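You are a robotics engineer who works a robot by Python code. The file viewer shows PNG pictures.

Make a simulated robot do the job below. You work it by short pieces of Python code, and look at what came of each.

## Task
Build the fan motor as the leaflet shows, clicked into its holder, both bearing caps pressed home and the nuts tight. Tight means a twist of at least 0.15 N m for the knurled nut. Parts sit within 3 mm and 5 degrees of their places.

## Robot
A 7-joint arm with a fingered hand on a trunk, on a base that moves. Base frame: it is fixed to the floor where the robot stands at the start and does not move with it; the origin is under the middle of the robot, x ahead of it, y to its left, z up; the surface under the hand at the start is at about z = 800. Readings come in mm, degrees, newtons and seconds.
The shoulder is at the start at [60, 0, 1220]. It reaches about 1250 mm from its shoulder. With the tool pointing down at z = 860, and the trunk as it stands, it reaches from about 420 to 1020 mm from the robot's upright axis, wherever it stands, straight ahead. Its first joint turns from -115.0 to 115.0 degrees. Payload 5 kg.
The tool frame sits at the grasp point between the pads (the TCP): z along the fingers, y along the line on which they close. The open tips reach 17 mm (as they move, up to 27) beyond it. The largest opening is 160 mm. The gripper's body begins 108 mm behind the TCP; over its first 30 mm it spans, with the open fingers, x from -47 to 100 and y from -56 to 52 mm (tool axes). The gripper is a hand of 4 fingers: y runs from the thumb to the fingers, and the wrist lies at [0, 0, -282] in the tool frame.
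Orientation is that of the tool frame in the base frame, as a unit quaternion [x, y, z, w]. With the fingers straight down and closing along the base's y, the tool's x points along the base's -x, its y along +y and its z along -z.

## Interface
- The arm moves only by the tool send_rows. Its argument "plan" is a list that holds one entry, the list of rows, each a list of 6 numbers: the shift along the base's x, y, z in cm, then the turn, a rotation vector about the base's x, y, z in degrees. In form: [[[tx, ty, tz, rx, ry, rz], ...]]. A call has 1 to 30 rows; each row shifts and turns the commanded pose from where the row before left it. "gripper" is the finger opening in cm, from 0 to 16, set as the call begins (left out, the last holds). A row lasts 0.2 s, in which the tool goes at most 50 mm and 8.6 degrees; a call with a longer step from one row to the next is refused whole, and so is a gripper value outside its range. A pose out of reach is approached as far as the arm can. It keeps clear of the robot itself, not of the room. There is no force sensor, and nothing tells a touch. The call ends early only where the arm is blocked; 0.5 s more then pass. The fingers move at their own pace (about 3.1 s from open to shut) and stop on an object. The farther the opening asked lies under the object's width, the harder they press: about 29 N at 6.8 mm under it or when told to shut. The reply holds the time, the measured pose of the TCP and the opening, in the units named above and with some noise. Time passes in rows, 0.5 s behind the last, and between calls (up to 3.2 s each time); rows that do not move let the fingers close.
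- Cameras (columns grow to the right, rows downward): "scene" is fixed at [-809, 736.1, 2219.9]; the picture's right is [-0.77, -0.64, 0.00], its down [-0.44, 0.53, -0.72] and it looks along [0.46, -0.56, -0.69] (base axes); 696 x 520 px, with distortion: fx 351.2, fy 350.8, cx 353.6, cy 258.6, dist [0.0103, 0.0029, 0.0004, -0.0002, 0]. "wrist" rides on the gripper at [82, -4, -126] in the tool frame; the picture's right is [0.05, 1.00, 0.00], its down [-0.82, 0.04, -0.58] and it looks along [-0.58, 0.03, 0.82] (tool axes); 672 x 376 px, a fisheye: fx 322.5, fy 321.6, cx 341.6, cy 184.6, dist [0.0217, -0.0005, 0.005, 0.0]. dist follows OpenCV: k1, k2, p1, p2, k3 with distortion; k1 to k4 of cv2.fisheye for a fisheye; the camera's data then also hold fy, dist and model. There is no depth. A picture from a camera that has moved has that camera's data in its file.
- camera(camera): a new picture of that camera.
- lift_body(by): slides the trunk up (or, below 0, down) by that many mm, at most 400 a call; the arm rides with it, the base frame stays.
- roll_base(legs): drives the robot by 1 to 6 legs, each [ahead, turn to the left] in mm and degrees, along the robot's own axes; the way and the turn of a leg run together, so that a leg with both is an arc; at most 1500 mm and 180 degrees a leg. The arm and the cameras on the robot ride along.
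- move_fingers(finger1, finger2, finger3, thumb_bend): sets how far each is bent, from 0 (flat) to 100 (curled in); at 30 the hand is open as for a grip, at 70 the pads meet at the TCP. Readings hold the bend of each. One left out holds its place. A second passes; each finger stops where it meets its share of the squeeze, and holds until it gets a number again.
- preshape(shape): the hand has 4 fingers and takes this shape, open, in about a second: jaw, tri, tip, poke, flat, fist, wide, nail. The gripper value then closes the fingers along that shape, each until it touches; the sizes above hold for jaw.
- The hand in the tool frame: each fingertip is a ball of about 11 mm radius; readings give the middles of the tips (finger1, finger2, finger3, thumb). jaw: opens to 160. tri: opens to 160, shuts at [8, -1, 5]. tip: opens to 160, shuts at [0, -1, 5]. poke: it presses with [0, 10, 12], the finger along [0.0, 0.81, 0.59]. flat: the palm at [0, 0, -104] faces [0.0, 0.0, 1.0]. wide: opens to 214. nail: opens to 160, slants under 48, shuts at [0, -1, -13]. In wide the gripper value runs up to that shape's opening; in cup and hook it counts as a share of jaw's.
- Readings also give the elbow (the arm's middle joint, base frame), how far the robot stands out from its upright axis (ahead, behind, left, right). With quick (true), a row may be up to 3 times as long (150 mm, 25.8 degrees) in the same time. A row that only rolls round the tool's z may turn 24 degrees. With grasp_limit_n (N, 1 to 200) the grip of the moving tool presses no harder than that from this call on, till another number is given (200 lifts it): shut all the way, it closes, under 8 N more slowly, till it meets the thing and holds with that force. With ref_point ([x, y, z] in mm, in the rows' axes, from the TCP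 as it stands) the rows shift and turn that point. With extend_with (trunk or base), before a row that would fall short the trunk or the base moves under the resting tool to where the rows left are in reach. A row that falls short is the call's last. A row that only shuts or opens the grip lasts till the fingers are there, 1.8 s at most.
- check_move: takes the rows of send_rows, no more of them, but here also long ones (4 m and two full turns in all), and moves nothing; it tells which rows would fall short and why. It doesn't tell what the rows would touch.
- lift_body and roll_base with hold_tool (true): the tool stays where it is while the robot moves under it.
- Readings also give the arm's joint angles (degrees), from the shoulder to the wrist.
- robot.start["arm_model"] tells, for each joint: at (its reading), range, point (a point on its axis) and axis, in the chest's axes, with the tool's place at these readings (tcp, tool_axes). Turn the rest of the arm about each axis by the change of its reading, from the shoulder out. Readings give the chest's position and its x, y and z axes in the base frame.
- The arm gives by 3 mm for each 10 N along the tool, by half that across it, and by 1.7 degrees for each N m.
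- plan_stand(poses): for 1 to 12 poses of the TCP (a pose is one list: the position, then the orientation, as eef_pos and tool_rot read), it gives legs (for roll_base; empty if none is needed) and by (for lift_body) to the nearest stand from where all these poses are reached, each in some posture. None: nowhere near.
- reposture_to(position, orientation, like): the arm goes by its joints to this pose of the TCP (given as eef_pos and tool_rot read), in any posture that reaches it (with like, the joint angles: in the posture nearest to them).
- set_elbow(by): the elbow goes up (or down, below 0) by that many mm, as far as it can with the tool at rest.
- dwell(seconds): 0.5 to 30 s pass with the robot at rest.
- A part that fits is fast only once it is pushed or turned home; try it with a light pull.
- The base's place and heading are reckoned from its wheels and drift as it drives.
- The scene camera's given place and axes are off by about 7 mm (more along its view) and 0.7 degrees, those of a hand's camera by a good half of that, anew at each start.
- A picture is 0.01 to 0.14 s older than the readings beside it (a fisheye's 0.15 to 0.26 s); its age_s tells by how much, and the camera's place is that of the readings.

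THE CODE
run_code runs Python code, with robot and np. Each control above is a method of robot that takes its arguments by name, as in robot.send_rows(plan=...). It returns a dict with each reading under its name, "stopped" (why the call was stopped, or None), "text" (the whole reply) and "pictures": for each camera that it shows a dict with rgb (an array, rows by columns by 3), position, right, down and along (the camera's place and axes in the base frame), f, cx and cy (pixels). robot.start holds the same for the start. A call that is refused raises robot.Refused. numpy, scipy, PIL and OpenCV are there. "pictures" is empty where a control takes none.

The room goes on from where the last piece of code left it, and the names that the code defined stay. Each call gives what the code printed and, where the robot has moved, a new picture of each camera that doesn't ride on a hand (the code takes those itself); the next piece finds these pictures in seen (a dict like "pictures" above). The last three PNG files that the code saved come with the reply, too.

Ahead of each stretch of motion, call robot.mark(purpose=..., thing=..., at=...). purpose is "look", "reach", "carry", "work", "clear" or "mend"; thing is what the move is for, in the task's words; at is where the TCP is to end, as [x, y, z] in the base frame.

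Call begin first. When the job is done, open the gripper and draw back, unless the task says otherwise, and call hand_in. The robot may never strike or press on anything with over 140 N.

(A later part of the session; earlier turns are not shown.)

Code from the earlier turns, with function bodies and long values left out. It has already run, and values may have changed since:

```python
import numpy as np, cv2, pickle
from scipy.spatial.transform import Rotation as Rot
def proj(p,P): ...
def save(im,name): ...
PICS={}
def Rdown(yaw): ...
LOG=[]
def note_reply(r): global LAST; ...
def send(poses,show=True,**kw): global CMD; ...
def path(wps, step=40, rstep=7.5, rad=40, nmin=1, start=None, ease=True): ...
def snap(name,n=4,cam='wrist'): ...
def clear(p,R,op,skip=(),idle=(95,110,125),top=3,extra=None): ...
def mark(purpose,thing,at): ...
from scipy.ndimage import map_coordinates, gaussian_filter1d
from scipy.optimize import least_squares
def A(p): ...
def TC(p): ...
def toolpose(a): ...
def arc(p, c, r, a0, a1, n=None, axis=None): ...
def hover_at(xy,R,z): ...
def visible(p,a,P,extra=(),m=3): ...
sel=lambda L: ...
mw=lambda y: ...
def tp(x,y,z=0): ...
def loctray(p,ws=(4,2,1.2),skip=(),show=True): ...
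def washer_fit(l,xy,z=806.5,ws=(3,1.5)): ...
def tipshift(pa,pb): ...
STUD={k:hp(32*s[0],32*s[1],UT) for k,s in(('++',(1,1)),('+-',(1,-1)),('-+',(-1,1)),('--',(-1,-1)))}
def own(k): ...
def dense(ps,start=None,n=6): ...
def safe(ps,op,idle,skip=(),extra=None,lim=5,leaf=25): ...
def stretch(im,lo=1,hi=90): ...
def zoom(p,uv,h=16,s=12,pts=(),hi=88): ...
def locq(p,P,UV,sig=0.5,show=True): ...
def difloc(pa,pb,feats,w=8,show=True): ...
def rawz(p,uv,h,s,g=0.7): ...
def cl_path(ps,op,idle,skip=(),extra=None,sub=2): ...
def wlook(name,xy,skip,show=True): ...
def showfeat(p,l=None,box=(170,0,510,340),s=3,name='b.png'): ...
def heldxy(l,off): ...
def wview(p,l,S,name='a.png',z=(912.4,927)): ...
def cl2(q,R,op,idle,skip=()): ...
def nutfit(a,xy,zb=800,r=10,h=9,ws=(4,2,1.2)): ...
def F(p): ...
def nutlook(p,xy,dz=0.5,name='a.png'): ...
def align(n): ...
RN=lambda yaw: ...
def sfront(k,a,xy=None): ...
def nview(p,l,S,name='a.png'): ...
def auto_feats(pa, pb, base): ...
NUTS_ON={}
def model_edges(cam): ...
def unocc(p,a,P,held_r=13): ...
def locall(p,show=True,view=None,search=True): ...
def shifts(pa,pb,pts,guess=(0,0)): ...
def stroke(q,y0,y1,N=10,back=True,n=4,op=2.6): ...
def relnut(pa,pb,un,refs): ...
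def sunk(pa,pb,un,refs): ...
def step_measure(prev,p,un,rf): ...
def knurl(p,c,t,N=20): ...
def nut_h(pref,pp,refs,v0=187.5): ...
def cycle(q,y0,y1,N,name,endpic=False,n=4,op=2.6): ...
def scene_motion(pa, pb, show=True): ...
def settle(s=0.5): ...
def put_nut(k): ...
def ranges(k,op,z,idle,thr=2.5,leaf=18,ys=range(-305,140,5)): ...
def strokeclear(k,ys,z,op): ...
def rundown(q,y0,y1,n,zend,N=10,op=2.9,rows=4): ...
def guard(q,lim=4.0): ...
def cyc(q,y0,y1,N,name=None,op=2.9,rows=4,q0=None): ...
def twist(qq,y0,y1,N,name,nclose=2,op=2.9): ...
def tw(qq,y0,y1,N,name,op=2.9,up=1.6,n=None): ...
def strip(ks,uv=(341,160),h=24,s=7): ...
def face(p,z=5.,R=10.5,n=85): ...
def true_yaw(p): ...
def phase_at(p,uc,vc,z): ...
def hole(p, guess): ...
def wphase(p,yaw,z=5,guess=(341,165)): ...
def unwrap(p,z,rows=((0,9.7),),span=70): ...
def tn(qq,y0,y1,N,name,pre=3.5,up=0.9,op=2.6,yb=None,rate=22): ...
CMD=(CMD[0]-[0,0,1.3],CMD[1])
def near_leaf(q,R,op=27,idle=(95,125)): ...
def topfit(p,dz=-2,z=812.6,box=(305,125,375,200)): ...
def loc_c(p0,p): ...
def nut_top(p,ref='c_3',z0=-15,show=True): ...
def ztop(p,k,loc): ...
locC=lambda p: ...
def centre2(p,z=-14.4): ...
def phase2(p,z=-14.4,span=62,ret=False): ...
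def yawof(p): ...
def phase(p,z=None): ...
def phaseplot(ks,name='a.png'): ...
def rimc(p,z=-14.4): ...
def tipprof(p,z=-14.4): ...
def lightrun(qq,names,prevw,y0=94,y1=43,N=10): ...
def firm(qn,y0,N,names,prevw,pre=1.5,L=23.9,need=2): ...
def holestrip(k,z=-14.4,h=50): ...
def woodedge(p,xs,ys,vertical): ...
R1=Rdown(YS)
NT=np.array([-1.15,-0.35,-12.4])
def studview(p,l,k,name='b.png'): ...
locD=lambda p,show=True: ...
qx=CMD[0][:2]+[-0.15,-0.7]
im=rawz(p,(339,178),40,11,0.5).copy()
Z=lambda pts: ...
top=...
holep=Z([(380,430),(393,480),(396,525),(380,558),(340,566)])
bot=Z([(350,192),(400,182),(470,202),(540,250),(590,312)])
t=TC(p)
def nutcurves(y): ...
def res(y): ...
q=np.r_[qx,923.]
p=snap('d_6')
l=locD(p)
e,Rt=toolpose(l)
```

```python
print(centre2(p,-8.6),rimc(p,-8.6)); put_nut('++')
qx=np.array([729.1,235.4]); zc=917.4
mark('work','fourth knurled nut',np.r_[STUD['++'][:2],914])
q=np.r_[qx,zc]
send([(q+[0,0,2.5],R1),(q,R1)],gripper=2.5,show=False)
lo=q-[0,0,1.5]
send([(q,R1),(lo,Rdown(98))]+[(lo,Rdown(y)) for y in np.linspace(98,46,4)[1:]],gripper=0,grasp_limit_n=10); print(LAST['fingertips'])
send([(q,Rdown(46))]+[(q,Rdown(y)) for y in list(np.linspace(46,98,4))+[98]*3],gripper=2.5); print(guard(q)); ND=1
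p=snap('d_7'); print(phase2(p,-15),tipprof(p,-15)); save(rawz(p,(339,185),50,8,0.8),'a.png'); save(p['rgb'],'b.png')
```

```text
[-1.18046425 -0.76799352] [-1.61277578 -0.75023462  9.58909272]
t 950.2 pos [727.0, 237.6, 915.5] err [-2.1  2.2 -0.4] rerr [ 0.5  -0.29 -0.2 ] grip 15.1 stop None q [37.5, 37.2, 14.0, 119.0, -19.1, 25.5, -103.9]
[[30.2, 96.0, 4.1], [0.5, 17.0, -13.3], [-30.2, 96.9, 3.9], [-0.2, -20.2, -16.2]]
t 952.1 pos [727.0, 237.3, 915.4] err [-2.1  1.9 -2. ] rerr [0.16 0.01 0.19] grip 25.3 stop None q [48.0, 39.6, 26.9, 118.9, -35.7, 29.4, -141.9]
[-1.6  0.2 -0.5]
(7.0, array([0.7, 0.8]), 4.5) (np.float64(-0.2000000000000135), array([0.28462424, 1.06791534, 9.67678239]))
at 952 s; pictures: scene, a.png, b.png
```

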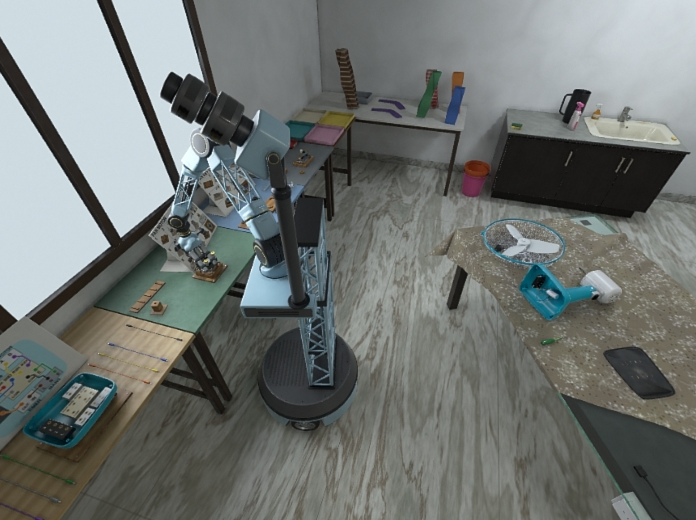

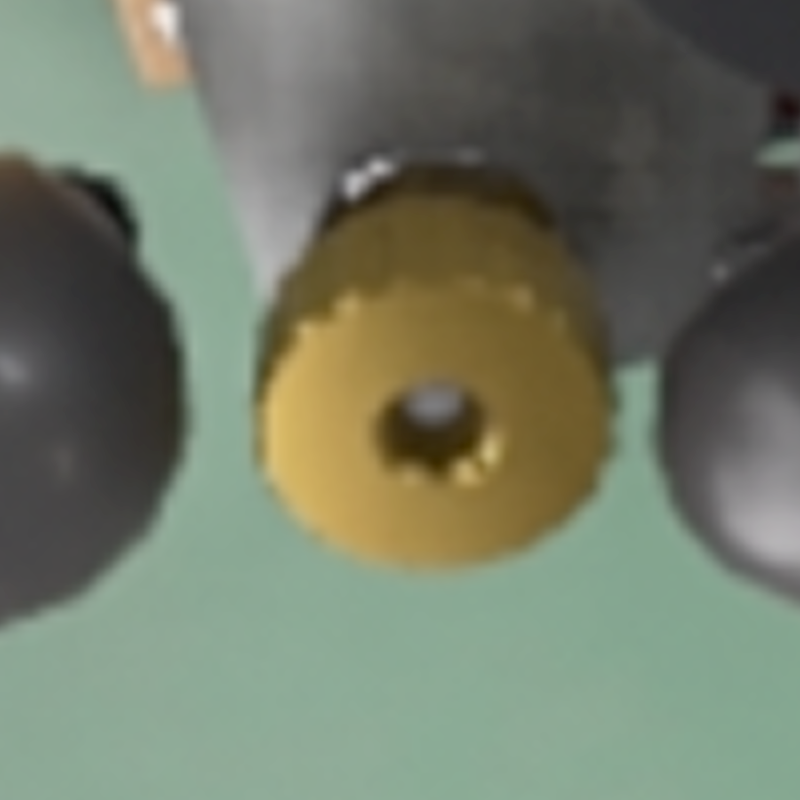

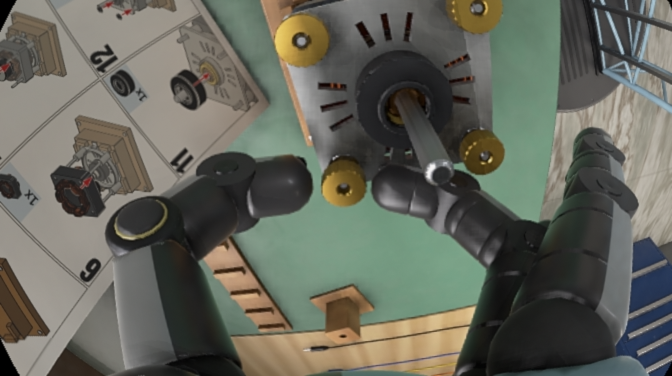

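```python
qx=qx+[-1.0,-0.45]
def guard(q,lim=4.0):
    er=np.array(LAST['eef_pos'])-q-[-1.3,1.7,-1.5]
    assert not LAST['stopped'] and np.hypot(*er[:2])<lim and er[2]<4,('off',er.round(1),LAST['stopped'])
    return er.round(1)
for i in range(12):
    zc-=0.1; ND+=1
    p=cyc(np.r_[qx,zc],98,46,10,name='d_8' if i==11 else None,op=2.5,rows=3)
print(ND,zc,phase2(p,-15),tipprof(p,-15)); save(np.hstack([rawz(PICS[k],(341,185),40,6,0.8) for k in ('d_7','d_8')]),'a.png')
```

```text
t 955.6 grip 14.1 [-0.6 -0.4  0. ] [0.2 0.  0. ]
t 959.6 grip 15.4 [-0.7 -0.2 -0.1] [ 0.1 -0.1  0. ]
t 963.7 grip 14.4 [-0.2 -0.2 -0.1] [ 0.7  1.1 -0.3]
t 967.6 grip 14.7 [-0.5 -0.4 -0.1] [ 0.1 -0.9 -0.5]
t 971.6 grip 12.9 [-0.8 -0.2 -0.1] [-0.1 -0.8 -0.3]
t 975.6 grip 13.5 [-1.  -0.4 -0.4] [-0.2 -0.2  0. ]
t 979.5 grip 14.8 [-0.8 -0.6  0. ] [-1.2 -1.  -0.1]
t 983.5 grip 13.5 [-1.1  1.2 -0.9] [-0.3  0.8 -0.6]
t 987.5 grip 14.4 [-1.   0.9 -0.4] [-0.3  0.9 -0.3]
t 991.5 grip 13.6 [-0.8  0.9 -0.3] [1.3 0.8 0.1]
t 995.5 grip 14.1 [ 0.2 -0.4 -1.6] [-0.6 -0.8 -0.6]
t 999.7 grip 14.1 [-1.2 -0.4 -0.9] [-0.1 -1.  -0.4]
13 916.1999999999997 (13.5, array([ 0.5, -0.2]), 6.1) (np.float64(-0.5500000000000123), array([-0.00038309, -0.12500874,  9.57459847]))
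at 1000 s; pictures: scene, a.png
```

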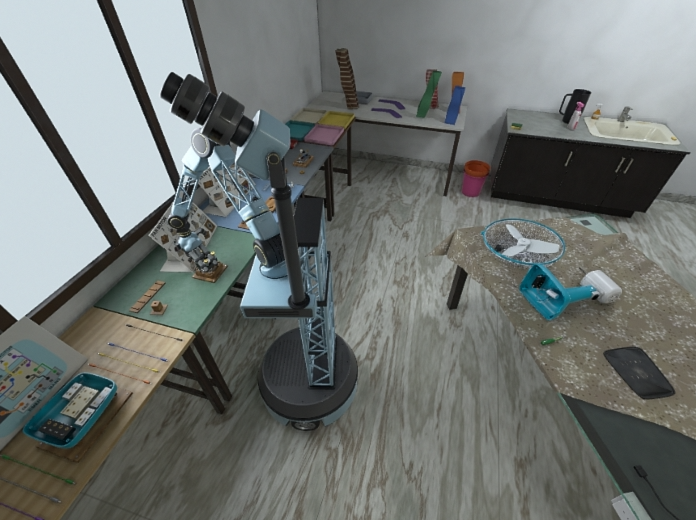

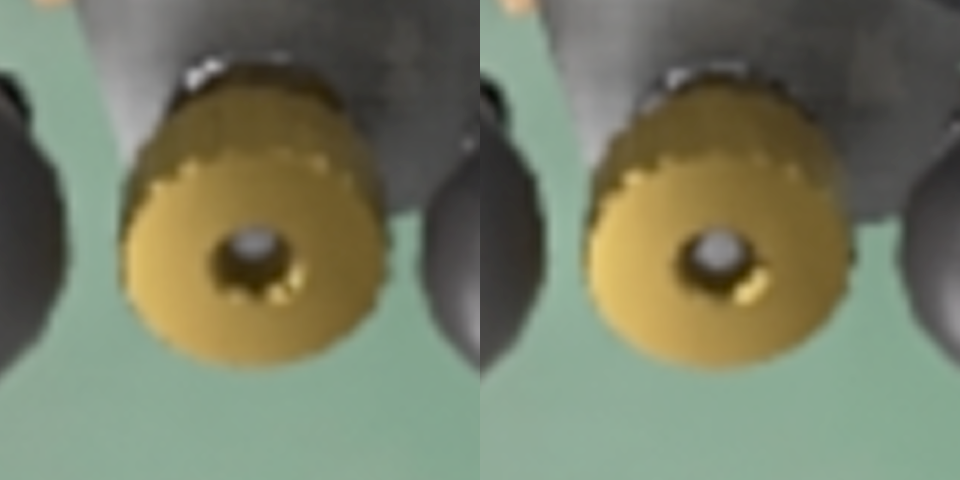

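```python
for i in range(10):
    zc-=0.12; ND+=1
    p=cyc(np.r_[qx,zc],97,47,10,name='d_9' if i==9 else None,op=2.5,rows=3)
print(ND,zc,phase2(p,-15),tipprof(p,-15)); save(np.hstack([rawz(PICS[k],(341,185),36,5,0.8) for k in ('d_7','d_8','d_9')]),'a.png')
```

```text
t 1003.3 grip 14.8 [-0.2  0.  -1. ] [-0.7 -0.5  0.9]
t 1007.2 grip 13.6 [-0.1 -0.5 -0.1] [ 0.4 -0.6  0. ]
t 1011.4 grip 13.9 [-0.2  1.8  0.5] [0.6 1.3 0.1]
t 1015.4 grip 14.9 [-0.2  1.8  0.2] [1.  1.4 0.2]
t 1019.4 grip 13.9 [0.  2.  0.4] [0.2 2.2 0.5]
t 1023.4 grip 14.5 [ 0.1 -0.7 -0.1] [ 0.2 -0.3  0.4]
t 1027.6 grip 14.5 [-0.3  0.7  0.7] [ 1.  -1.  -0.7]
t 1032.4 grip 14.3 [-0.6  1.  -1.5] [1.1 1.3 0.6]
t 1036.4 grip 14.9 [0.6 1.  0.4] [-0.2 -0.8  0.1]
t 1040.7 grip 14.2 [-0.9 -0.4  0. ] [-0.1 -0.6 -0.1]
23 914.9999999999997 (6.5, array([ 0.7, -0.7]), 3.1) (np.float64(-0.900000000000011), array([ 0.34025521, -0.46738458,  9.50771696]))
at 1041 s; pictures: scene, a.png
```

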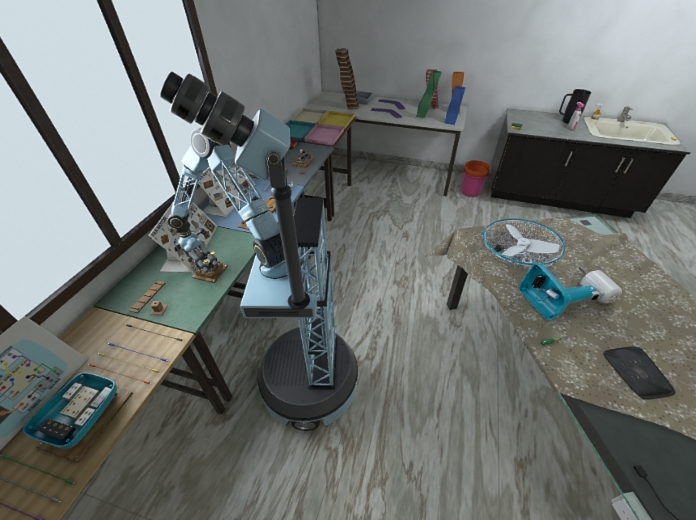

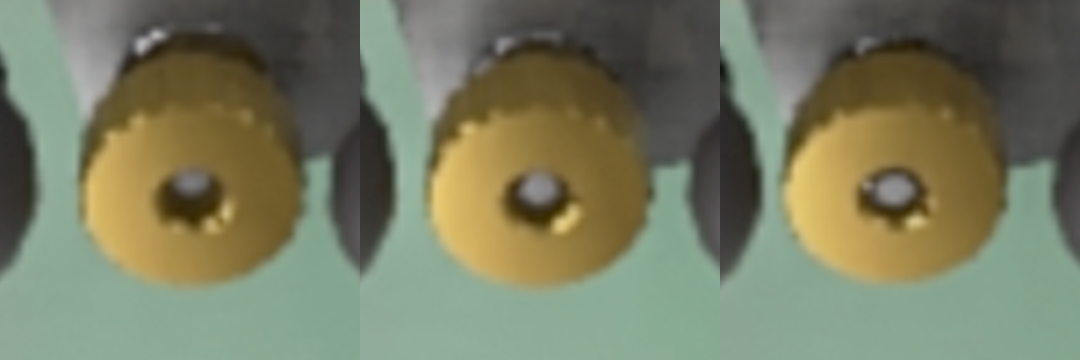

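```python
for i in range(4):
    zc-=0.11; ND+=1
    p=cyc(np.r_[qx,zc],97,47,10,name='d_10' if i==3 else None,op=2.5,rows=3)
print(ND,zc,phase2(p),tipprof(p)); pw=(phase2(p)[0]-97)%18
zc=914.45
pw=lightrun(np.r_[qx,zc],['d_1%d'%i for i in range(1,5)],pw,y0=97,y1=49)
ks=[k for k in ['d_10','d_11','d_12','d_13','d_14'] if k in PICS]
phaseplot(ks); save(np.hstack([rawz(PICS[k],(340,185),22,6,0.8) for k in ks]),'b.png')
```

```text
t 1044.7 grip 14.4 [-1.1 -0.5 -0.1] [-0.  -0.8  0.1]
t 1048.7 grip 15.5 [-2.   0.4  0.8] [ 0.1 -0.3  1.9]
t 1052.7 grip 15.4 [-0.5  0.2  1.7] [0.3 0.  2.1]
t 1056.9 grip 13.8 [0.5 0.2 1.2] [ 1.6 -0.3  1.2]
27 914.5599999999996 (5.9, array([ 0.4, -0.3]), 5.0) (np.float64(-1.1000000000000103), array([ 0.12676207, -0.3669429 ,  9.46895725]))
t 1061.3 grip 15.0 [ 0.   0.  -0.2] [ 0.3 -1.   0.8]
   d 2.7 [ 0.7 -1. ] tip -1.20
t 1065.7 grip 10.3 [-2.2 -1.   2.1] [ 0.8 -1.3  0. ]
   d -2.9 [ 0.5 -1. ] tip -1.20
t 1069.9 grip 11.9 [-1.1 -0.2  1.9] [-1.4 -0.8  0.5]
   d -0.8 [ 0.5 -0.6] tip -1.25
t 1074.3 grip 10.9 [0.  0.  3.4] [-0.1 -0.6  0.3]
   d -1.2 [ 0.3 -0.7] tip -1.45
d_10 5.9 [ 0.4 -0.3] 5.0 world 16.9
d_11 8.6 [ 0.7 -1. ] 4.1 world 1.6
d_12 5.7 [ 0.5 -1. ] 2.8 world 16.7
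d_13 4.9 [ 0.5 -0.6] 4.3 world 15.9
d_14 3.7 [ 0.3 -0.7] 3.5 world 14.7
at 1074 s; pictures: scene, a.png, b.png
```

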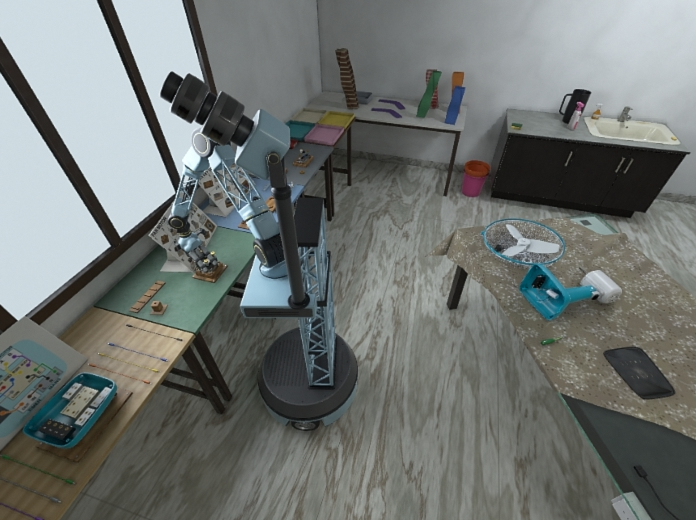

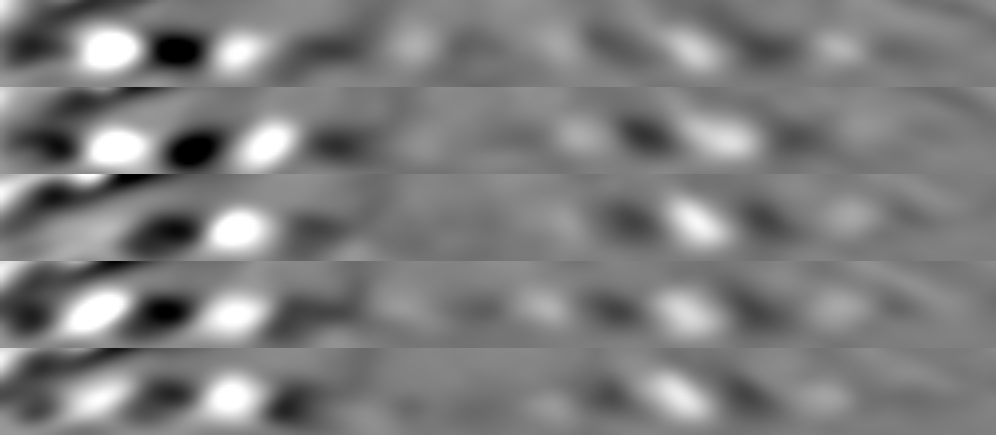

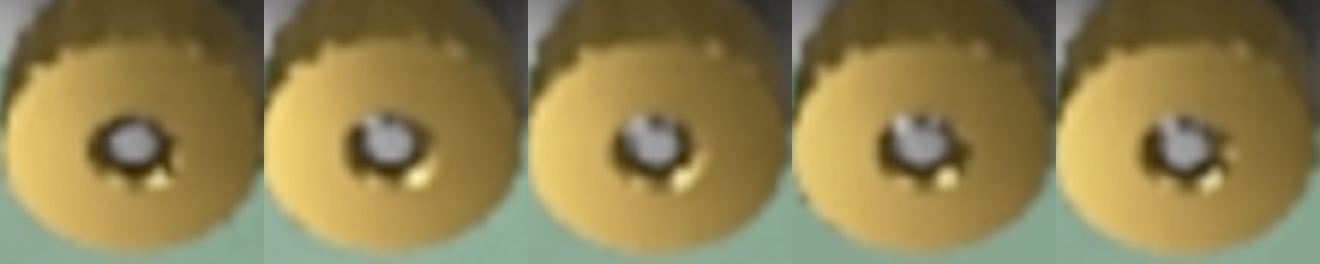

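```python
qn=np.r_[qx+[0.2,0.0],914.2]
pw=firm(qn,95,17,['d_20','d_21'],15.7,L=23.9)
pw=firm(qn,95,17,['d_22'],pw,L=13)
ks=[k for k in ['d_14','d_20','d_21','d_22'] if k in PICS]
phaseplot(ks); save(np.hstack([rawz(PICS[k],(340,185),22,6,0.8) for k in ks]),'b.png')
```

```text
t 1075.8 twist: apart 35.2 z -11.0 -13.5 err [-0.6 -1.1  2.5] [0.2 0.3 0.4] phase 15.6 world 10.6 [ 0.6 -0.3]
    tip -1.30 d 12.9
t 1079.8 twist: apart 31.8 z -14.1 -15.5 err [-1.2 -0.7  1.3] [-0.3 -1.1  0.3] phase 16.4 world 11.4 [ 0.6 -1. ]
    tip -1.35 d 0.8
turned [12.9, 0.8]
t 1084.0 twist: apart 30.1 z -14.3 -16.6 err [-1.2  0.2  1. ] [-0.2 -0.9  0. ] phase 5.0 world 0.0 [ 0.5 -0.6]
    tip -1.30 d 6.6
turned [6.6]
d_14 3.7 [ 0.3 -0.7] 3.5 world 14.7
d_20 15.6 [ 0.6 -0.3] 4.0 world 10.6
d_21 16.4 [ 0.6 -1. ] 5.2 world 11.4
d_22 5.0 [ 0.5 -0.6] 4.0 world 0.0
at 1086 s; pictures: scene, a.png, b.png
```

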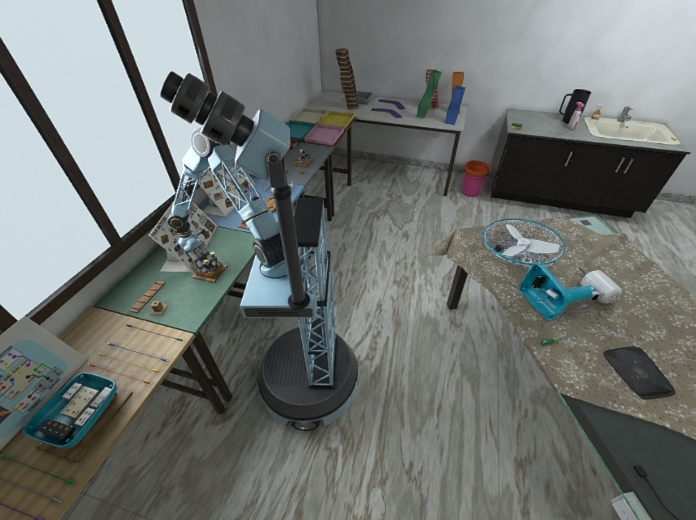

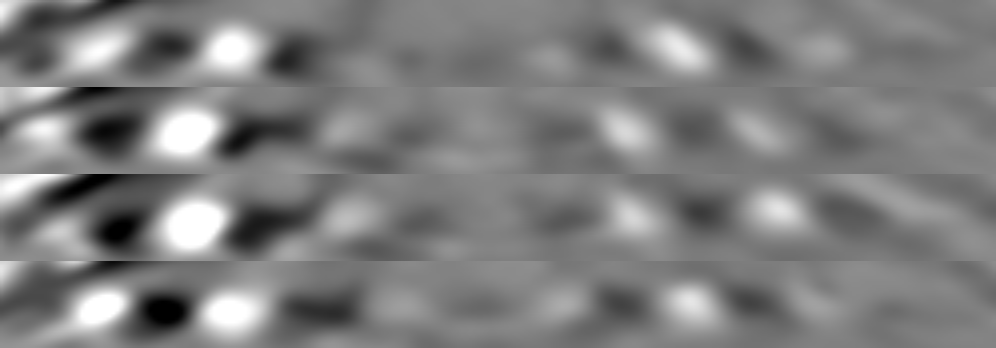

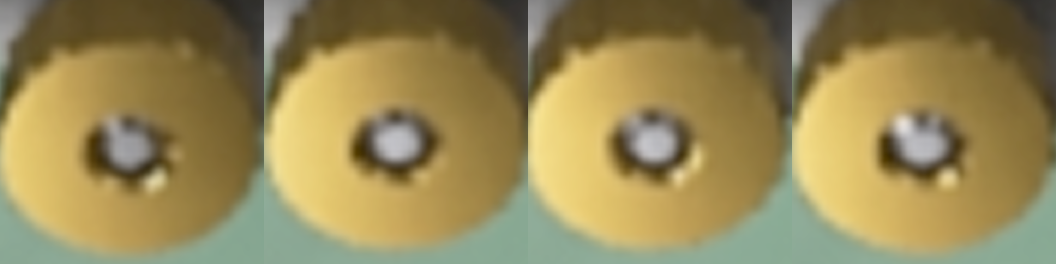

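```python
pw=firm(qn,95,17,['d_23','d_24'],pw,L=23.9)
pw=firm(qn,95,17,['d_25'],pw,L=13)
ks=[k for k in ['d_22','d_23','d_24','d_25'] if k in PICS]
phaseplot(ks); save(np.hstack([rawz(PICS[k],(340,185),22,6,0.8) for k in ks]),'b.png')
```

```text
t 1087.6 twist: apart 30.1 z -13.8 -16.1 err [-1.3 -0.7  0.6] [-1.2 -0.2  1.6] phase 17.9 world 12.9 [ 0.4 -1.1]
    tip -1.35 d 12.9
t 1091.4 twist: apart 30.2 z -13.7 -16.0 err [-1.9  1.   0.4] [ 0.4 -0.3 -0.9] phase 16.4 world 11.4 [ 0.9 -0.7]
    tip -1.35 d -1.5
turned [12.9, -1.5]
t 1095.2 twist: apart 31.7 z -12.1 -15.1 err [0.5 1.1 1.7] [ 0.6 -0.9  0.4] phase 4.9 world 17.9 [-0.1 -1.1]
    tip -1.45 d 6.5
turned [6.5]
d_22 5.0 [ 0.5 -0.6] 4.0 world 0.0
d_23 17.9 [ 0.4 -1.1] 3.9 world 12.9
d_24 16.4 [ 0.9 -0.7] 2.9 world 11.4
d_25 4.9 [-0.1 -1.1] 6.8 world 17.9
at 1097 s; pictures: scene, a.png, b.png
```

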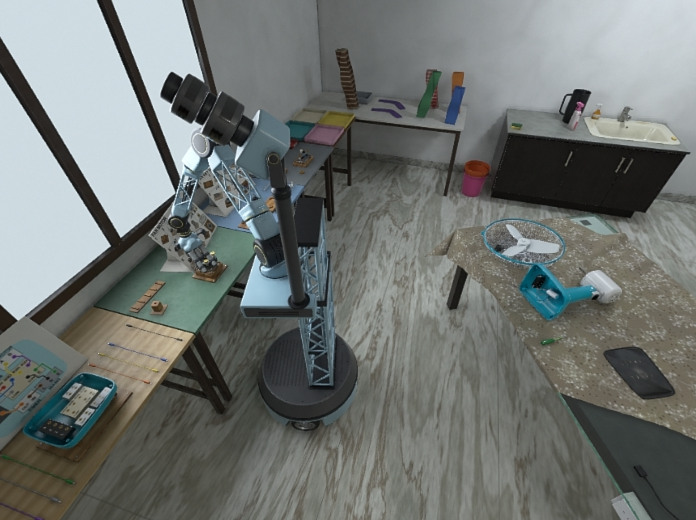

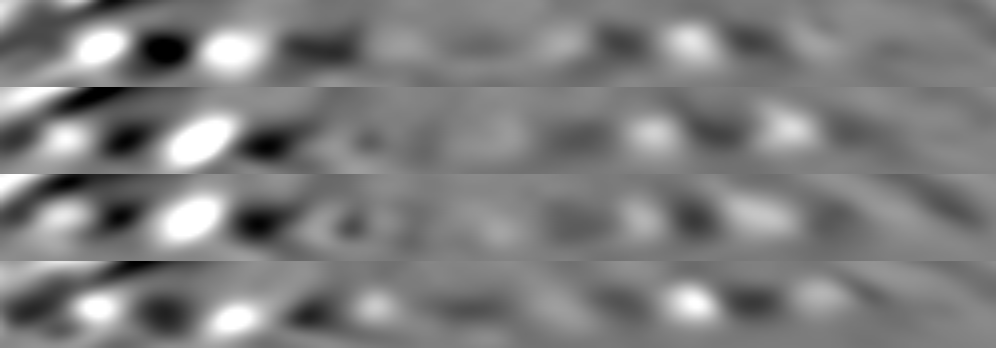

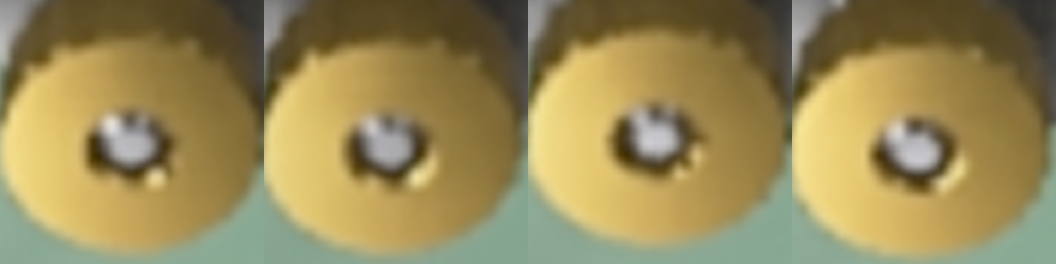

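```python
qn=np.r_[qx+[0.5,-0.1],914.1]
names=[]
for i in range(5):
    nm='d_3%d'%i; names.append(nm); w0=pw
    pw=firm(qn,95,17,[nm],pw,L=30); d=(pw-w0+3)%18-3
    er=np.array(LOG[-2]['eef_pos'])-qn-[-1.3,1.7,-1.5]
    if d<2 or np.hypot(*er[:2])>3.5: break
phaseplot(['d_25']+names); save(np.hstack([rawz(PICS[k],(340,185),22,5,0.8) for k in ['d_25']+names]),'b.png')
```

```text
t 1098.6 twist: apart 37.0 z -10.7 -13.5 err [-0.8  1.2  0.3] [-0.  -0.1 -1.1] phase 3.5 world 16.5 [ 0.  -1.1]
    tip -1.40 d -1.4
turned [-1.4]
d_25 4.9 [-0.1 -1.1] 6.8 world 17.9
d_30 3.5 [ 0.  -1.1] 5.8 world 16.5
at 1101 s; pictures: scene, a.png, b.png
```

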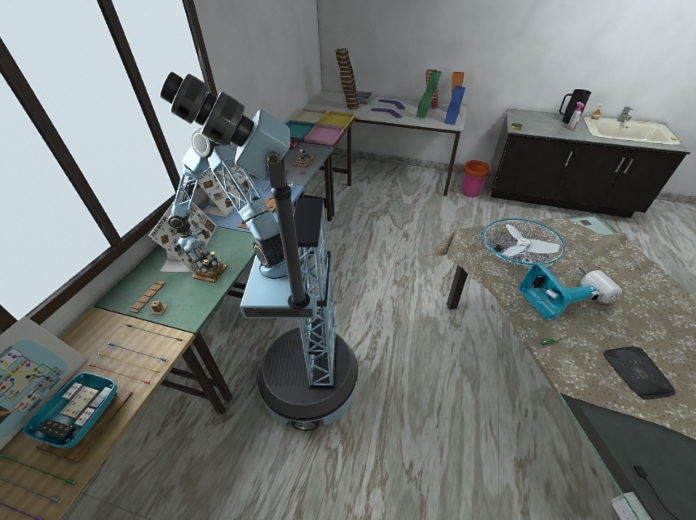

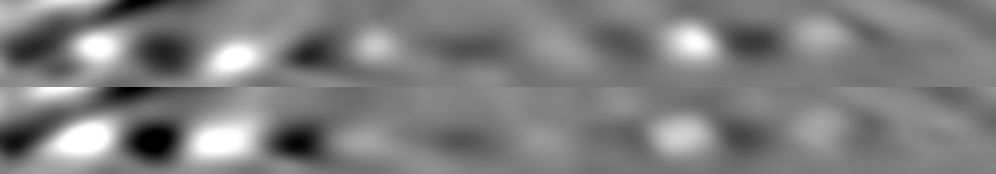

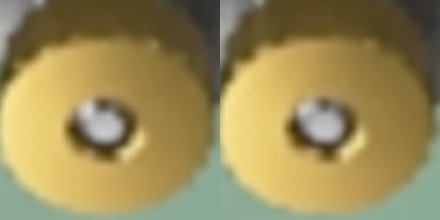

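```python
qn=np.r_[qx+[0.7,0.0],914.2]
names=[]
for i in range(1,4):
    nm='d_3%d'%i; names.append(nm); w0=pw
    pw=firm(qn,95,17,[nm],pw,L=23.9); d=(pw-w0+3)%18-3
    er=np.array(LOG[-2]['eef_pos'])-qn-[-1.3,1.7,-1.5]; print(LOG[-2]['bend'],LOG[-2]['grip_width'])
    if np.hypot(*er[:2])>3.5: break
phaseplot(['d_30']+names); save(np.hstack([rawz(PICS[k],(340,185),22,5,0.8) for k in ['d_30']+names]),'b.png')
```

```text
t 1102.4 twist: apart 29.3 z -14.3 -15.9 err [1.5 3.9 1.6] [ 0.3 -1.2  1.1] phase 12.4 world 7.4 [ 1.7 -0.3]
    tip -1.45 d 8.9
turned [8.9]
[5.0, 74.0, 7.0, 58.0] 11.1
d_30 3.5 [ 0.  -1.1] 5.8 world 16.5
d_31 12.4 [ 1.7 -0.3] 7.3 world 7.4
at 1104 s; pictures: scene, a.png, b.png
```

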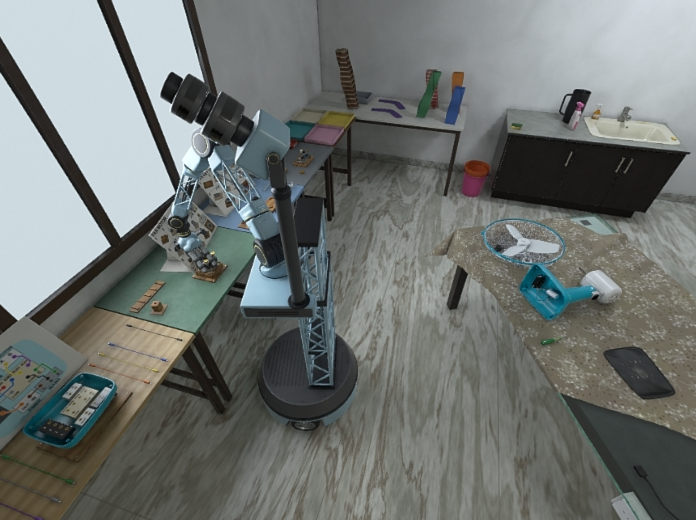

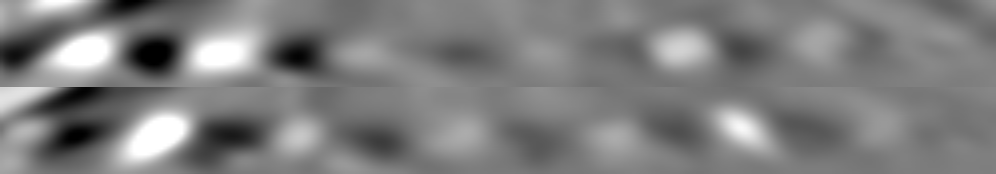

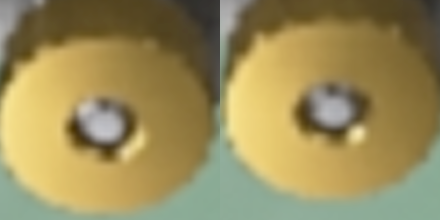

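```python
qn=np.r_[qx+[0.7,-0.5],914.1]
names=[]; zeros=0
for i,L in enumerate((23.9,13,23.9,13)):
    nm='d_4%d'%i; names.append(nm); w0=pw
    pw=firm(qn,95,17,[nm],pw,L=L); d=(pw-w0+3)%18-3; f_=LOG[-2]['fingertips']
    zeros=zeros+1 if (d<2.2 and f_[1][1]-f_[3][1]<33) else (zeros if d<2.2 else 0)
    if zeros==2: break
phaseplot(['d_31']+names); save(np.hstack([rawz(PICS[k],(340,185),22,5,0.8) for k in ['d_31']+names]),'b.png')
```

```text
t 1105.9 twist: apart 35.1 z -8.9 -13.3 err [-2.2 -4.6  0.2] [ 0.2 -1.   0.3] phase 2.8 world 15.8 [-0.4 -0.3]
    tip -1.45 d 8.4
turned [8.4]
t 1109.7 twist: apart 30.3 z -11.9 -14.6 err [-0.5 -7.3  0.1] [ 0.7 -0.1  0.9] phase 13.4 world 8.4 [-1.  -0.2]
    tip -1.35 d 10.6
turned [10.6]
t 1113.4 twist: apart 30.0 z -11.2 -13.3 err [-2.4 -9.2  0.2] [-0.2  0.3 -0.3] phase 15.4 world 10.4 [-0.3 -0.3]
    tip -1.45 d 2.0
turned [2.0]
t 1117.2 twist: apart 34.2 z -11.1 -12.4 err [-0.3 -6.2  1.5] [0.2 0.3 0.8] phase 14.6 world 9.6 [-0.1 -0.1]
    tip -1.50 d -0.8
turned [-0.8]
d_31 12.4 [ 1.7 -0.3] 7.3 world 7.4
d_40 2.8 [-0.4 -0.3] 2.8 world 15.8
d_41 13.4 [-1.  -0.2] 5.0 world 8.4
d_42 15.4 [-0.3 -0.3] 4.6 world 10.4
d_43 14.6 [-0.1 -0.1] 6.4 world 9.6
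at 1119 s; pictures: scene, a.png, b.png
```

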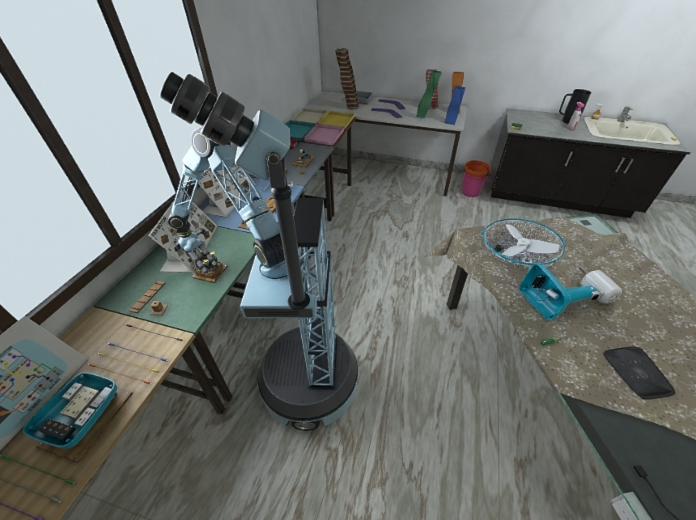

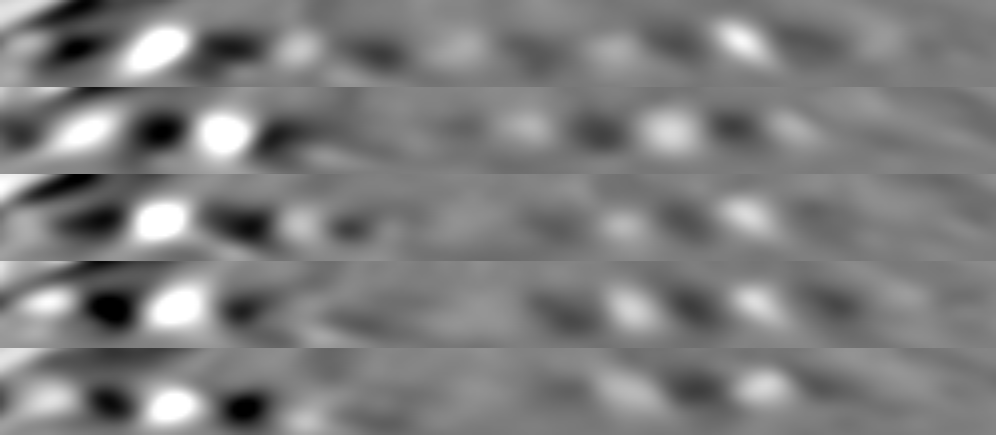

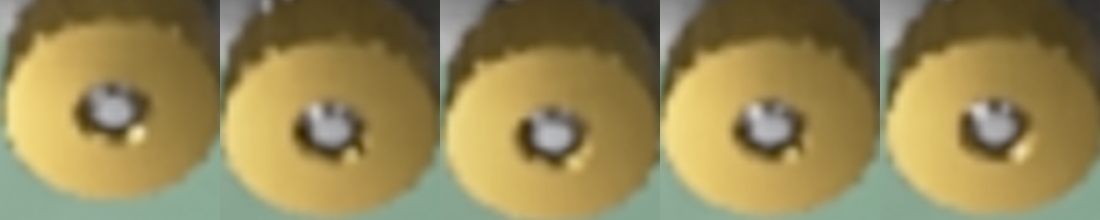

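```python
for i,r in enumerate(LOG):
    if r['t']>712 and r['grip_width'] is not None and r['grip_width']<19 and r['shape']=='nail' and (r['t']<740 or 865<r['t']<931 or r['t']>1058):
        f_=r['fingertips']; M=Rot.from_quat(r['tool_rot']).as_matrix(); yw=np.degrees(np.arctan2(-M[1,0],-M[0,0])); nx=LOG[i+1]
        d=np.array(r['eef_pos'])-nx['eef_pos']; M2=Rot.from_quat(nx['tool_rot']).as_matrix()
        print(r['t'],'yaw %.2f'%yw,'ap %.1f'%(f_[1][1]-f_[3][1]),'g',r['grip_width'],r['bend'][1::2],'disp tool',(M.T@d).round(1),'tilt(world xy of z)',np.degrees(M[:2,2]-M2[:2,2]).round(2),'disp',d.round(1))
```

```text
715.2 yaw 150.09 ap 29.1 g 10.1 [74.0, 88.0] disp tool [ 2.3 -0.5 -0.9] tilt(world xy of z) [-0.04  0.39] disp [ 2.2 -0.7  0.9]
718.8 yaw 156.10 ap 29.7 g 12.7 [74.0, 89.0] disp tool [-0.2 -0.5  0.1] tilt(world xy of z) [0.39 0.19] disp [ 0.   0.5 -0.1]
722.6 yaw 145.92 ap 29.3 g 12.8 [74.0, 89.0] disp tool [ 3.  -0.8 -1.4] tilt(world xy of z) [0.36 0.42] disp [ 2.9 -1.   1.4]
726.7 yaw 162.28 ap 30.6 g 11.4 [73.0, 89.0] disp tool [-3.1 -0.1  0.2] tilt(world xy of z) [ 0.23 -0.04] disp [-2.9  1.  -0.2]
730.3 yaw 146.06 ap 27.9 g 9.7 [75.0, 88.0] disp tool [4.2 2.7 0.7] tilt(world xy of z) [0.27 0.2 ] disp [ 2.  -4.6 -0.7]
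734.4 yaw 145.92 ap 28.0 g 9.7 [75.0, 88.0] disp tool [4.6 2.  0.2] tilt(world xy of z) [0.27 0.18] disp [ 2.7 -4.2 -0.2]
868.3 yaw 60.10 ap 35.4 g 12.6 [73.0, 57.0] disp tool [0.2 0.5 0.1] tilt(world xy of z) [0.21 0.1 ] disp [-0.5  0.1 -0.1]
872.3 yaw 60.16 ap 31.5 g 13.8 [73.0, 57.0] disp tool [0.6 2.1 0.8] tilt(world xy of z) [0.11 0.04] disp [-2.1  0.5 -0.8]
876.9 yaw 55.18 ap 30.8 g 12.0 [74.0, 89.0] disp tool [-0.3  1.1  0.5] tilt(world xy of z) [0.38 0.24] disp [-0.7  0.9 -0.5]
880.9 yaw 69.80 ap 29.8 g 10.4 [74.0, 88.0] disp tool [ 0.   0.3 -0.5] tilt(world xy of z) [-0.07 -0.25] disp [-0.3  0.1  0.5]
884.9 yaw 70.05 ap 29.8 g 11.9 [74.0, 88.0] disp tool [ 0.3 -0.5 -0.9] tilt(world xy of z) [-0.04 -0.09] disp [ 0.4 -0.5  0.9]
888.6 yaw 42.82 ap 29.6 g 10.5 [74.0, 58.0] disp tool [ 1.1  1.7 -3. ] tilt(world xy of z) [-0.16 -0.01] disp [-1.9  0.5  3. ]
892.6 yaw 42.71 ap 32.4 g 13.3 [73.0, 58.0] disp tool [ 0.5 -1.6 -3. ] tilt(world xy of z) [ 0.3  -0.18] disp [ 0.7 -1.5  3. ]
897.4 yaw 43.07 ap 32.4 g 13.8 [73.0, 88.0] disp tool [-1.2  0.7 -1.6] tilt(world xy of z) [ 0.09 -0.38] disp [0.4 1.4 1.6]
902.1 yaw 43.07 ap 33.0 g 13.9 [73.0, 87.0] disp tool [ 0.5 -0.4 -0.9] tilt(world xy of z) [ 0.38 -0.07] disp [-0.1 -0.6  0.9]
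905.9 yaw 67.98 ap 31.9 g 12.0 [73.0, 58.0] disp tool [-1.3 -0.6 -0.4] tilt(world xy of z) [0.37 0.11] disp [1.  1.  0.4]
909.7 yaw 67.98 ap 29.7 g 10.8 [74.0, 88.0] disp tool [-0.4 -0.3  0.3] tilt(world xy of z) [0.21 0.14] disp [ 0.4  0.3 -0.3]
913.7 yaw 67.83 ap 28.2 g 10.8 [75.0, 89.0] disp tool [ 5.7  0.6 -0.8] tilt(world xy of z) [0.53 0.33] disp [-2.7 -5.1  0.7]
917.5 yaw 79.54 ap 29.4 g 10.3 [74.0, 88.0] disp tool [-0.3 -0.7  1.5] tilt(world xy of z) [0.11 0.09] disp [ 0.7  0.2 -1.5]
921.2 yaw 79.45 ap 30.6 g 11.2 [74.0, 58.0] disp tool [-0.2  0.6 -0.2] tilt(world xy of z) [0.09 0.39] disp [-0.6  0.3  0.2]
924.9 yaw 79.29 ap 36.5 g 12.7 [72.0, 58.0] disp tool [-1.1 -1.3 -0.1] tilt(world xy of z) [ 0.16 -0.02] disp [1.5 0.8 0.1]
928.5 yaw 68.08 ap 29.4 g 11.2 [74.0, 58.0] disp tool [5.9 1.7 0.7] tilt(world xy of z) [ 0.26 -0.26] disp [-3.8 -4.8 -0.7]
1058.8 yaw 49.18 ap 38.1 g 15.0 [72.0, 57.0] disp tool [-1.1  0.3  1. ] tilt(world xy of z) [0.17 0.07] disp [ 0.5  1.  -1. ]
1063.2 yaw 48.77 ap 31.0 g 10.3 [74.0, 58.0] disp tool [ 1.2  1.8 -2.1] tilt(world xy of z) [0.23 0.22] disp [-2.2  0.3  2.1]
1067.4 yaw 49.03 ap 30.3 g 11.9 [74.0, 57.0] disp tool [-1.2 -0.4 -1.4] tilt(world xy of z) [ 0.16 -0.03] disp [1.1 0.6 1.4]
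1071.6 yaw 48.93 ap 32.6 g 10.9 [73.0, 57.0] disp tool [-1.1 -0.3 -3.1] tilt(world xy of z) [0.32 0.01] disp [0.9 0.6 3.1]
1075.8 yaw 71.04 ap 35.2 g 11.0 [72.0, 58.0] disp tool [ 1.3 -0.5 -1.2] tilt(world xy of z) [0.11 0.05] disp [ 0.  -1.4  1.2]
1079.8 yaw 71.20 ap 31.8 g 11.8 [74.0, 58.0] disp tool [-0.3  0.2 -0.1] tilt(world xy of z) [0.38 0.1 ] disp [-0.1  0.4  0.1]
1084.0 yaw 82.30 ap 30.1 g 11.5 [74.0, 58.0] disp tool [-1.1  0.3 -0.1] tilt(world xy of z) [0.17 0.15] disp [-0.2  1.1  0.1]
1087.6 yaw 71.20 ap 30.1 g 10.8 [74.0, 88.0] disp tool [ 0.3 -0.8  1.9] tilt(world xy of z) [0.1  0.21] disp [ 0.7 -0.5 -1.9]
1091.4 yaw 71.20 ap 30.2 g 11.3 [74.0, 58.0] disp tool [-0.7  1.8 -0.4] tilt(world xy of z) [-0.05  0.08] disp [-1.5  1.3  0.4]
1095.2 yaw 82.30 ap 31.7 g 11.2 [73.0, 57.0] disp tool [-2.1 -0.4 -0.4] tilt(world xy of z) [0.42 0.04] disp [0.7 2.  0.4]
1098.6 yaw 65.09 ap 37.0 g 12.1 [72.0, 58.0] disp tool [-1.2  0.5 -0.5] tilt(world xy of z) [0.14 0.02] disp [0.  1.3 0.5]
1102.4 yaw 71.45 ap 29.3 g 11.1 [74.0, 58.0] disp tool [-5.5 -0.3  0.4] tilt(world xy of z) [0.33 0.09] disp [ 2.   5.1 -0.4]
1105.9 yaw 70.88 ap 35.1 g 9.3 [72.0, 58.0] disp tool [3.9 0.3 1. ] tilt(world xy of z) [ 0.15 -0.17] disp [-1.6 -3.6 -1. ]
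1109.7 yaw 82.13 ap 30.3 g 8.0 [73.0, 58.0] disp tool [ 7.2 -0.6  1.7] tilt(world xy of z) [-0.13  0.  ] disp [-0.4 -7.2 -1.7]
1113.4 yaw 71.04 ap 30.0 g 6.0 [73.0, 60.0] disp tool [ 9.4 -1.8  0.4] tilt(world xy of z) [0.13 0.03] disp [-1.4 -9.5 -0.4]
1117.2 yaw 82.46 ap 34.2 g 8.5 [72.0, 60.0] disp tool [ 6.4 -1.2  0.2] tilt(world xy of z) [0.19 0.15] disp [ 0.3 -6.5 -0.2]
at 1119 s; pictures: none, as the robot has not moved
```

```python
NUTS_ON['++']=927.5
def wphase(p,k,z=927.4):
    a=A(p); I=p['rgb'].astype(np.float32); g=np.sqrt(I*255)@np.array([.6,.4,0]); g=gaussian_filter1d(gaussian_filter1d(g,.6,0),.6,1)
    an=np.radians(np.arange(0,360,10)); cs=np.stack([np.cos(an),np.sin(an)],1)
    val=lambda c,r:map_coordinates(g,(proj(a,np.c_[c+r*cs,np.full(len(an),z)])-.5).T[::-1],order=1)
    sc=lambda c:(val(np.array(c),4.4)-val(np.array(c),2.6)).mean(); S=STUD[k][:2]
    c=np.array(max((sc((x,y)),x,y) for x in S[0]+np.arange(-3,3.1,.5) for y in S[1]+np.arange(-3,3.1,.5))[1:])
    from scipy.optimize import minimize
    c=minimize(lambda c:-sc(c),c,method='Nelder-Mead').x
    d=a['position'][:2]-c; a0=np.arctan2(d[1],d[0]); an=a0+np.radians(np.linspace(-70,70,281)); J=I[...,:2].sum(2)
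    s=np.mean([map_coordinates(J,(proj(a,np.c_[c[0]+r*np.cos(an),c[1]+r*np.sin(an),0*an+z])-.5).T[::-1],order=3) for r in np.arange(8.4,10.8,.1)],0)
    s=s-gaussian_filter1d(s,18,mode='nearest'); s=(s-gaussian_filter1d(s,18,mode='nearest'))*np.hanning(len(s)); z_=(s*np.exp(20j*an)).sum()
    return round(float(-np.degrees(np.angle(z_))/20%18),1),round(float(abs(z_)/np.mean([abs((s*np.exp(1j*m*an)).sum()) for m in (10,12,28,30,32)])),1)
for k in ('-+','+-','--','++'):
    print(k,[(n,)+wphase(PICS[n],k) for n in ['d_3','d_4','d_7','d_8','d_9','d_14','d_25','d_41','d_42','d_43']])
print('-+',[(n,)+wphase(PICS[n],'-+') for n in ['c_3','c_4','c_6','c_8','c_21','c_43','c_56']])
print(ranges('-+',25,913,(95,125),ys=range(-120,155,2)))
```

```text
-+ [('d_3', 0.1, 15.7), ('d_4', 17.5, 7.1), ('d_7', 14.4, 11.0), ('d_8', 6.5, 1.1), ('d_9', 15.3, 7.4), ('d_14', 4.3, 1.6), ('d_25', 15.4, 9.5), ('d_41', 16.4, 11.2), ('d_42', 16.8, 11.1), ('d_43', 0.1, 10.9)]
+- [('d_3', 15.9, 2.7), ('d_4', 15.7, 2.7), ('d_7', 17.2, 3.1), ('d_8', 0.9, 2.7), ('d_9', 17.7, 6.3), ('d_14', 17.5, 4.0), ('d_25', 16.8, 4.2), ('d_41', 16.7, 3.9), ('d_42', 17.5, 2.6), ('d_43', 17.3, 2.2)]
-- [('d_3', 17.6, 1.2), ('d_4', 16.7, 1.3), ('d_7', 15.6, 1.3), ('d_8', 16.6, 1.3), ('d_9', 17.6, 1.3), ('d_14', 17.8, 1.2), ('d_25', 16.2, 1.3), ('d_41', 1.1, 1.3), ('d_42', 1.3, 1.1), ('d_43', 16.7, 1.3)]
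++ [('d_3', 10.0, 2.1), ('d_4', 5.9, 2.7), ('d_7', 16.2, 7.6), ('d_8', 5.0, 6.2), ('d_9', 17.3, 3.9), ('d_14', 14.9, 4.0), ('d_25', 17.5, 7.9), ('d_41', 7.8, 5.2), ('d_42', 9.7, 4.6), ('d_43', 9.1, 6.6)]
-+ [('c_3', 5.0, 4.1), ('c_4', 6.0, 3.1), ('c_6', 6.4, 7.6), ('c_8', 7.5, 4.9), ('c_21', 6.9, 5.2), ('c_43', 3.9, 2.9), ('c_56', 2.2, 4.0)]
[(-48, 2), (136, 154)]
at 1119 s; pictures: none, as the robot has not moved
```

```python
print([(n,)+wphase(PICS[n],'+-') for n in ['t9_4','t9_5','t9_6']],[(n,)+wphase(PICS[n],'--') for n in ['c_54','c_55','c_56']])
YA=-3; RA=Rdown(YA); qa=np.array([670.9,208.4,934.])
wps=[(np.r_[CMD[0][:2],948.],Rdown(95)),(np.array([702,258,962.]),Rdown(62)),(np.array([668,240,962.]),Rdown(22)),(np.r_[qa[:2],950.],RA),(qa,RA)]
ps=path(wps,step=30,rstep=8.2,rad=15)
for q,R in ps:
    print(q.round(0),round(float(np.degrees(np.arctan2(*(-R.as_matrix()[:2,0])[::-1]))),0),clear(q,R,26,idle=(95,125),top=2),near_leaf(q,R)[0])
```

```text
[('t9_4', 3.1, 5.2), ('t9_5', 11.9, 10.4), ('t9_6', 11.9, 14.6)] [('c_54', 11.3, 5.0), ('c_55', 12.2, 4.6), ('c_56', 12.4, 2.7)]
[729. 234. 930.] 95.0 [(6.5, 'nut++'), (13.7, 'fcap')] 80.9
[725. 238. 948.] 92.0 [(20.4, 'nut++'), (23.1, 'stud3')] 93.2
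[720. 243. 953.] 84.0 [(24.7, 'nut++'), (25.7, 'stud3')] 100.3
[713. 248. 956.] 76.0 [(28.1, 'nut++'), (28.7, 'stud3')] 107.5
[707. 253. 959.] 68.0 [(31.1, 'nut++'), (32.2, 'stud3')] 115.8
[700. 254. 961.] 60.0 [(25.9, 'shaft'), (33.5, 'nut++')] 125.6
[693. 253. 962.] 52.0 [(15.3, 'shaft'), (35.4, 'nut++')] 136.1
[687. 250. 962.] 44.0 [(4.0, 'shaft'), (37.5, 'nut++')] 147.6
[680. 246. 962.] 36.0 [(-3.1, 'shaft'), (36.9, 'fcap')] 158.9
[675. 242. 962.] 28.0 [(-1.3, 'shaft'), (34.2, 'nut-+')] 167.6
[671. 237. 960.] 20.0 [(6.5, 'shaft'), (32.2, 'nut-+')] 170.2
[669. 228. 957.] 12.0 [(16.0, 'shaft'), (29.3, 'nut-+')] 156.1
[670. 218. 953.] 4.0 [(22.8, 'shaft'), (25.5, 'nut-+')] 139.4
[671. 211. 948.] -3.0 [(21.0, 'nut-+'), (24.5, 'stud1')] 124.0
[671. 208. 934.] -3.0 [(8.4, 'nut-+'), (14.4, 'stud1')] 117.8
at 1119 s; pictures: none, as the robot has not moved
```

```python
wps=[(np.r_[CMD[0][:2],955.],Rdown(95)),(np.array([704,264,985.]),Rdown(62)),(np.array([660,246,985.]),Rdown(24)),(np.r_[qa[:2]+[-3,3],958.],RA),(qa,RA)]
ps=path(wps,step=30,rstep=8.2,rad=18)
for q,R in ps:
    print(q.round(0),round(float(np.degrees(np.arctan2(*(-R.as_matrix()[:2,0])[::-1]))),0),clear(q,R,26,idle=(95,125),top=2),near_leaf(q,R)[0])
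print(cl_path(ps[1:],26,(95,125),skip=('nut++','stud3','nut-+','stud1')))
```

```text
[729. 234. 929.] 95.0 [(6.4, 'nut++'), (13.5, 'fcap')] 80.7
[726. 238. 954.] 94.0 [(24.8, 'nut-+'), (26.8, 'nut++')] 94.9
[722. 242. 963.] 86.0 [(34.7, 'nut++'), (36.0, 'stud3')] 102.8
[717. 249. 970.] 79.0 [(40.0, 'shaft'), (41.9, 'nut++')] 110.7
[711. 256. 977.] 71.0 [(41.1, 'shaft'), (48.7, 'nut++')] 119.2
[703. 259. 982.] 63.0 [(39.5, 'shaft'), (53.9, 'nut++')] 129.6
[696. 260. 984.] 56.0 [(33.4, 'shaft'), (57.4, 'nut++')] 140.9
[688. 257. 985.] 48.0 [(25.1, 'shaft'), (59.4, 'nut++')] 153.4
[679. 254. 985.] 40.0 [(19.4, 'shaft'), (61.0, 'nut-+')] 166.6
[671. 250. 985.] 32.0 [(18.7, 'shaft'), (58.0, 'nut-+')] 178.4
[665. 245. 983.] 25.0 [(20.7, 'shaft'), (55.0, 'nut-+')] 186.2
[663. 237. 978.] 17.0 [(23.2, 'shaft'), (49.7, 'nut-+')] 178.9
[664. 227. 970.] 9.0 [(25.2, 'shaft'), (42.4, 'nut-+')] 160.6
[666. 218. 963.] 2.0 [(27.8, 'shaft'), (34.6, 'nut-+')] 142.0
[669. 210. 948.] -3.0 [(21.1, 'nut-+'), (24.8, 'stud1')] 125.3
[671. 208. 934.] -3.0 [(8.4, 'nut-+'), (14.4, 'stud1')] 117.8
(17.9, 84.3)
at 1119 s; pictures: none, as the robot has not moved
```

```python
mark('clear','fourth knurled nut',ps[1][0]); mark('reach','first knurled nut',np.r_[qa[:2],914])
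send(ps+[ps[-1]]*2,gripper=2.7)
p=snap('e_0'); save(p['rgb'],'a.png'); save(rawz(p,(339,170),45,9,0.8),'b.png')
z0=933.9-1.7-927.3
print(centre2(p,z0),rimc(p,z0),[(k,wphase(p,k)) for k in STUD])
```

```text
t 1122.6 pos [670.0, 210.3, 932.7] err [-0.9  1.9 -1.3] rerr [-0.   -0.11  0.25] grip 25.8 stop None q [33.3, 30.8, 7.2, 128.0, -10.2, 21.6, -63.9]
[-1.47434637  0.48948224] [-1.81940066  0.35786438  9.98153768] [('++', (7.1, 0.5)), ('+-', (0.6, 2.9)), ('-+', (5.4, 1.2)), ('--', (14.9, 1.1))]
at 1123 s; pictures: scene, a.png, b.png
```

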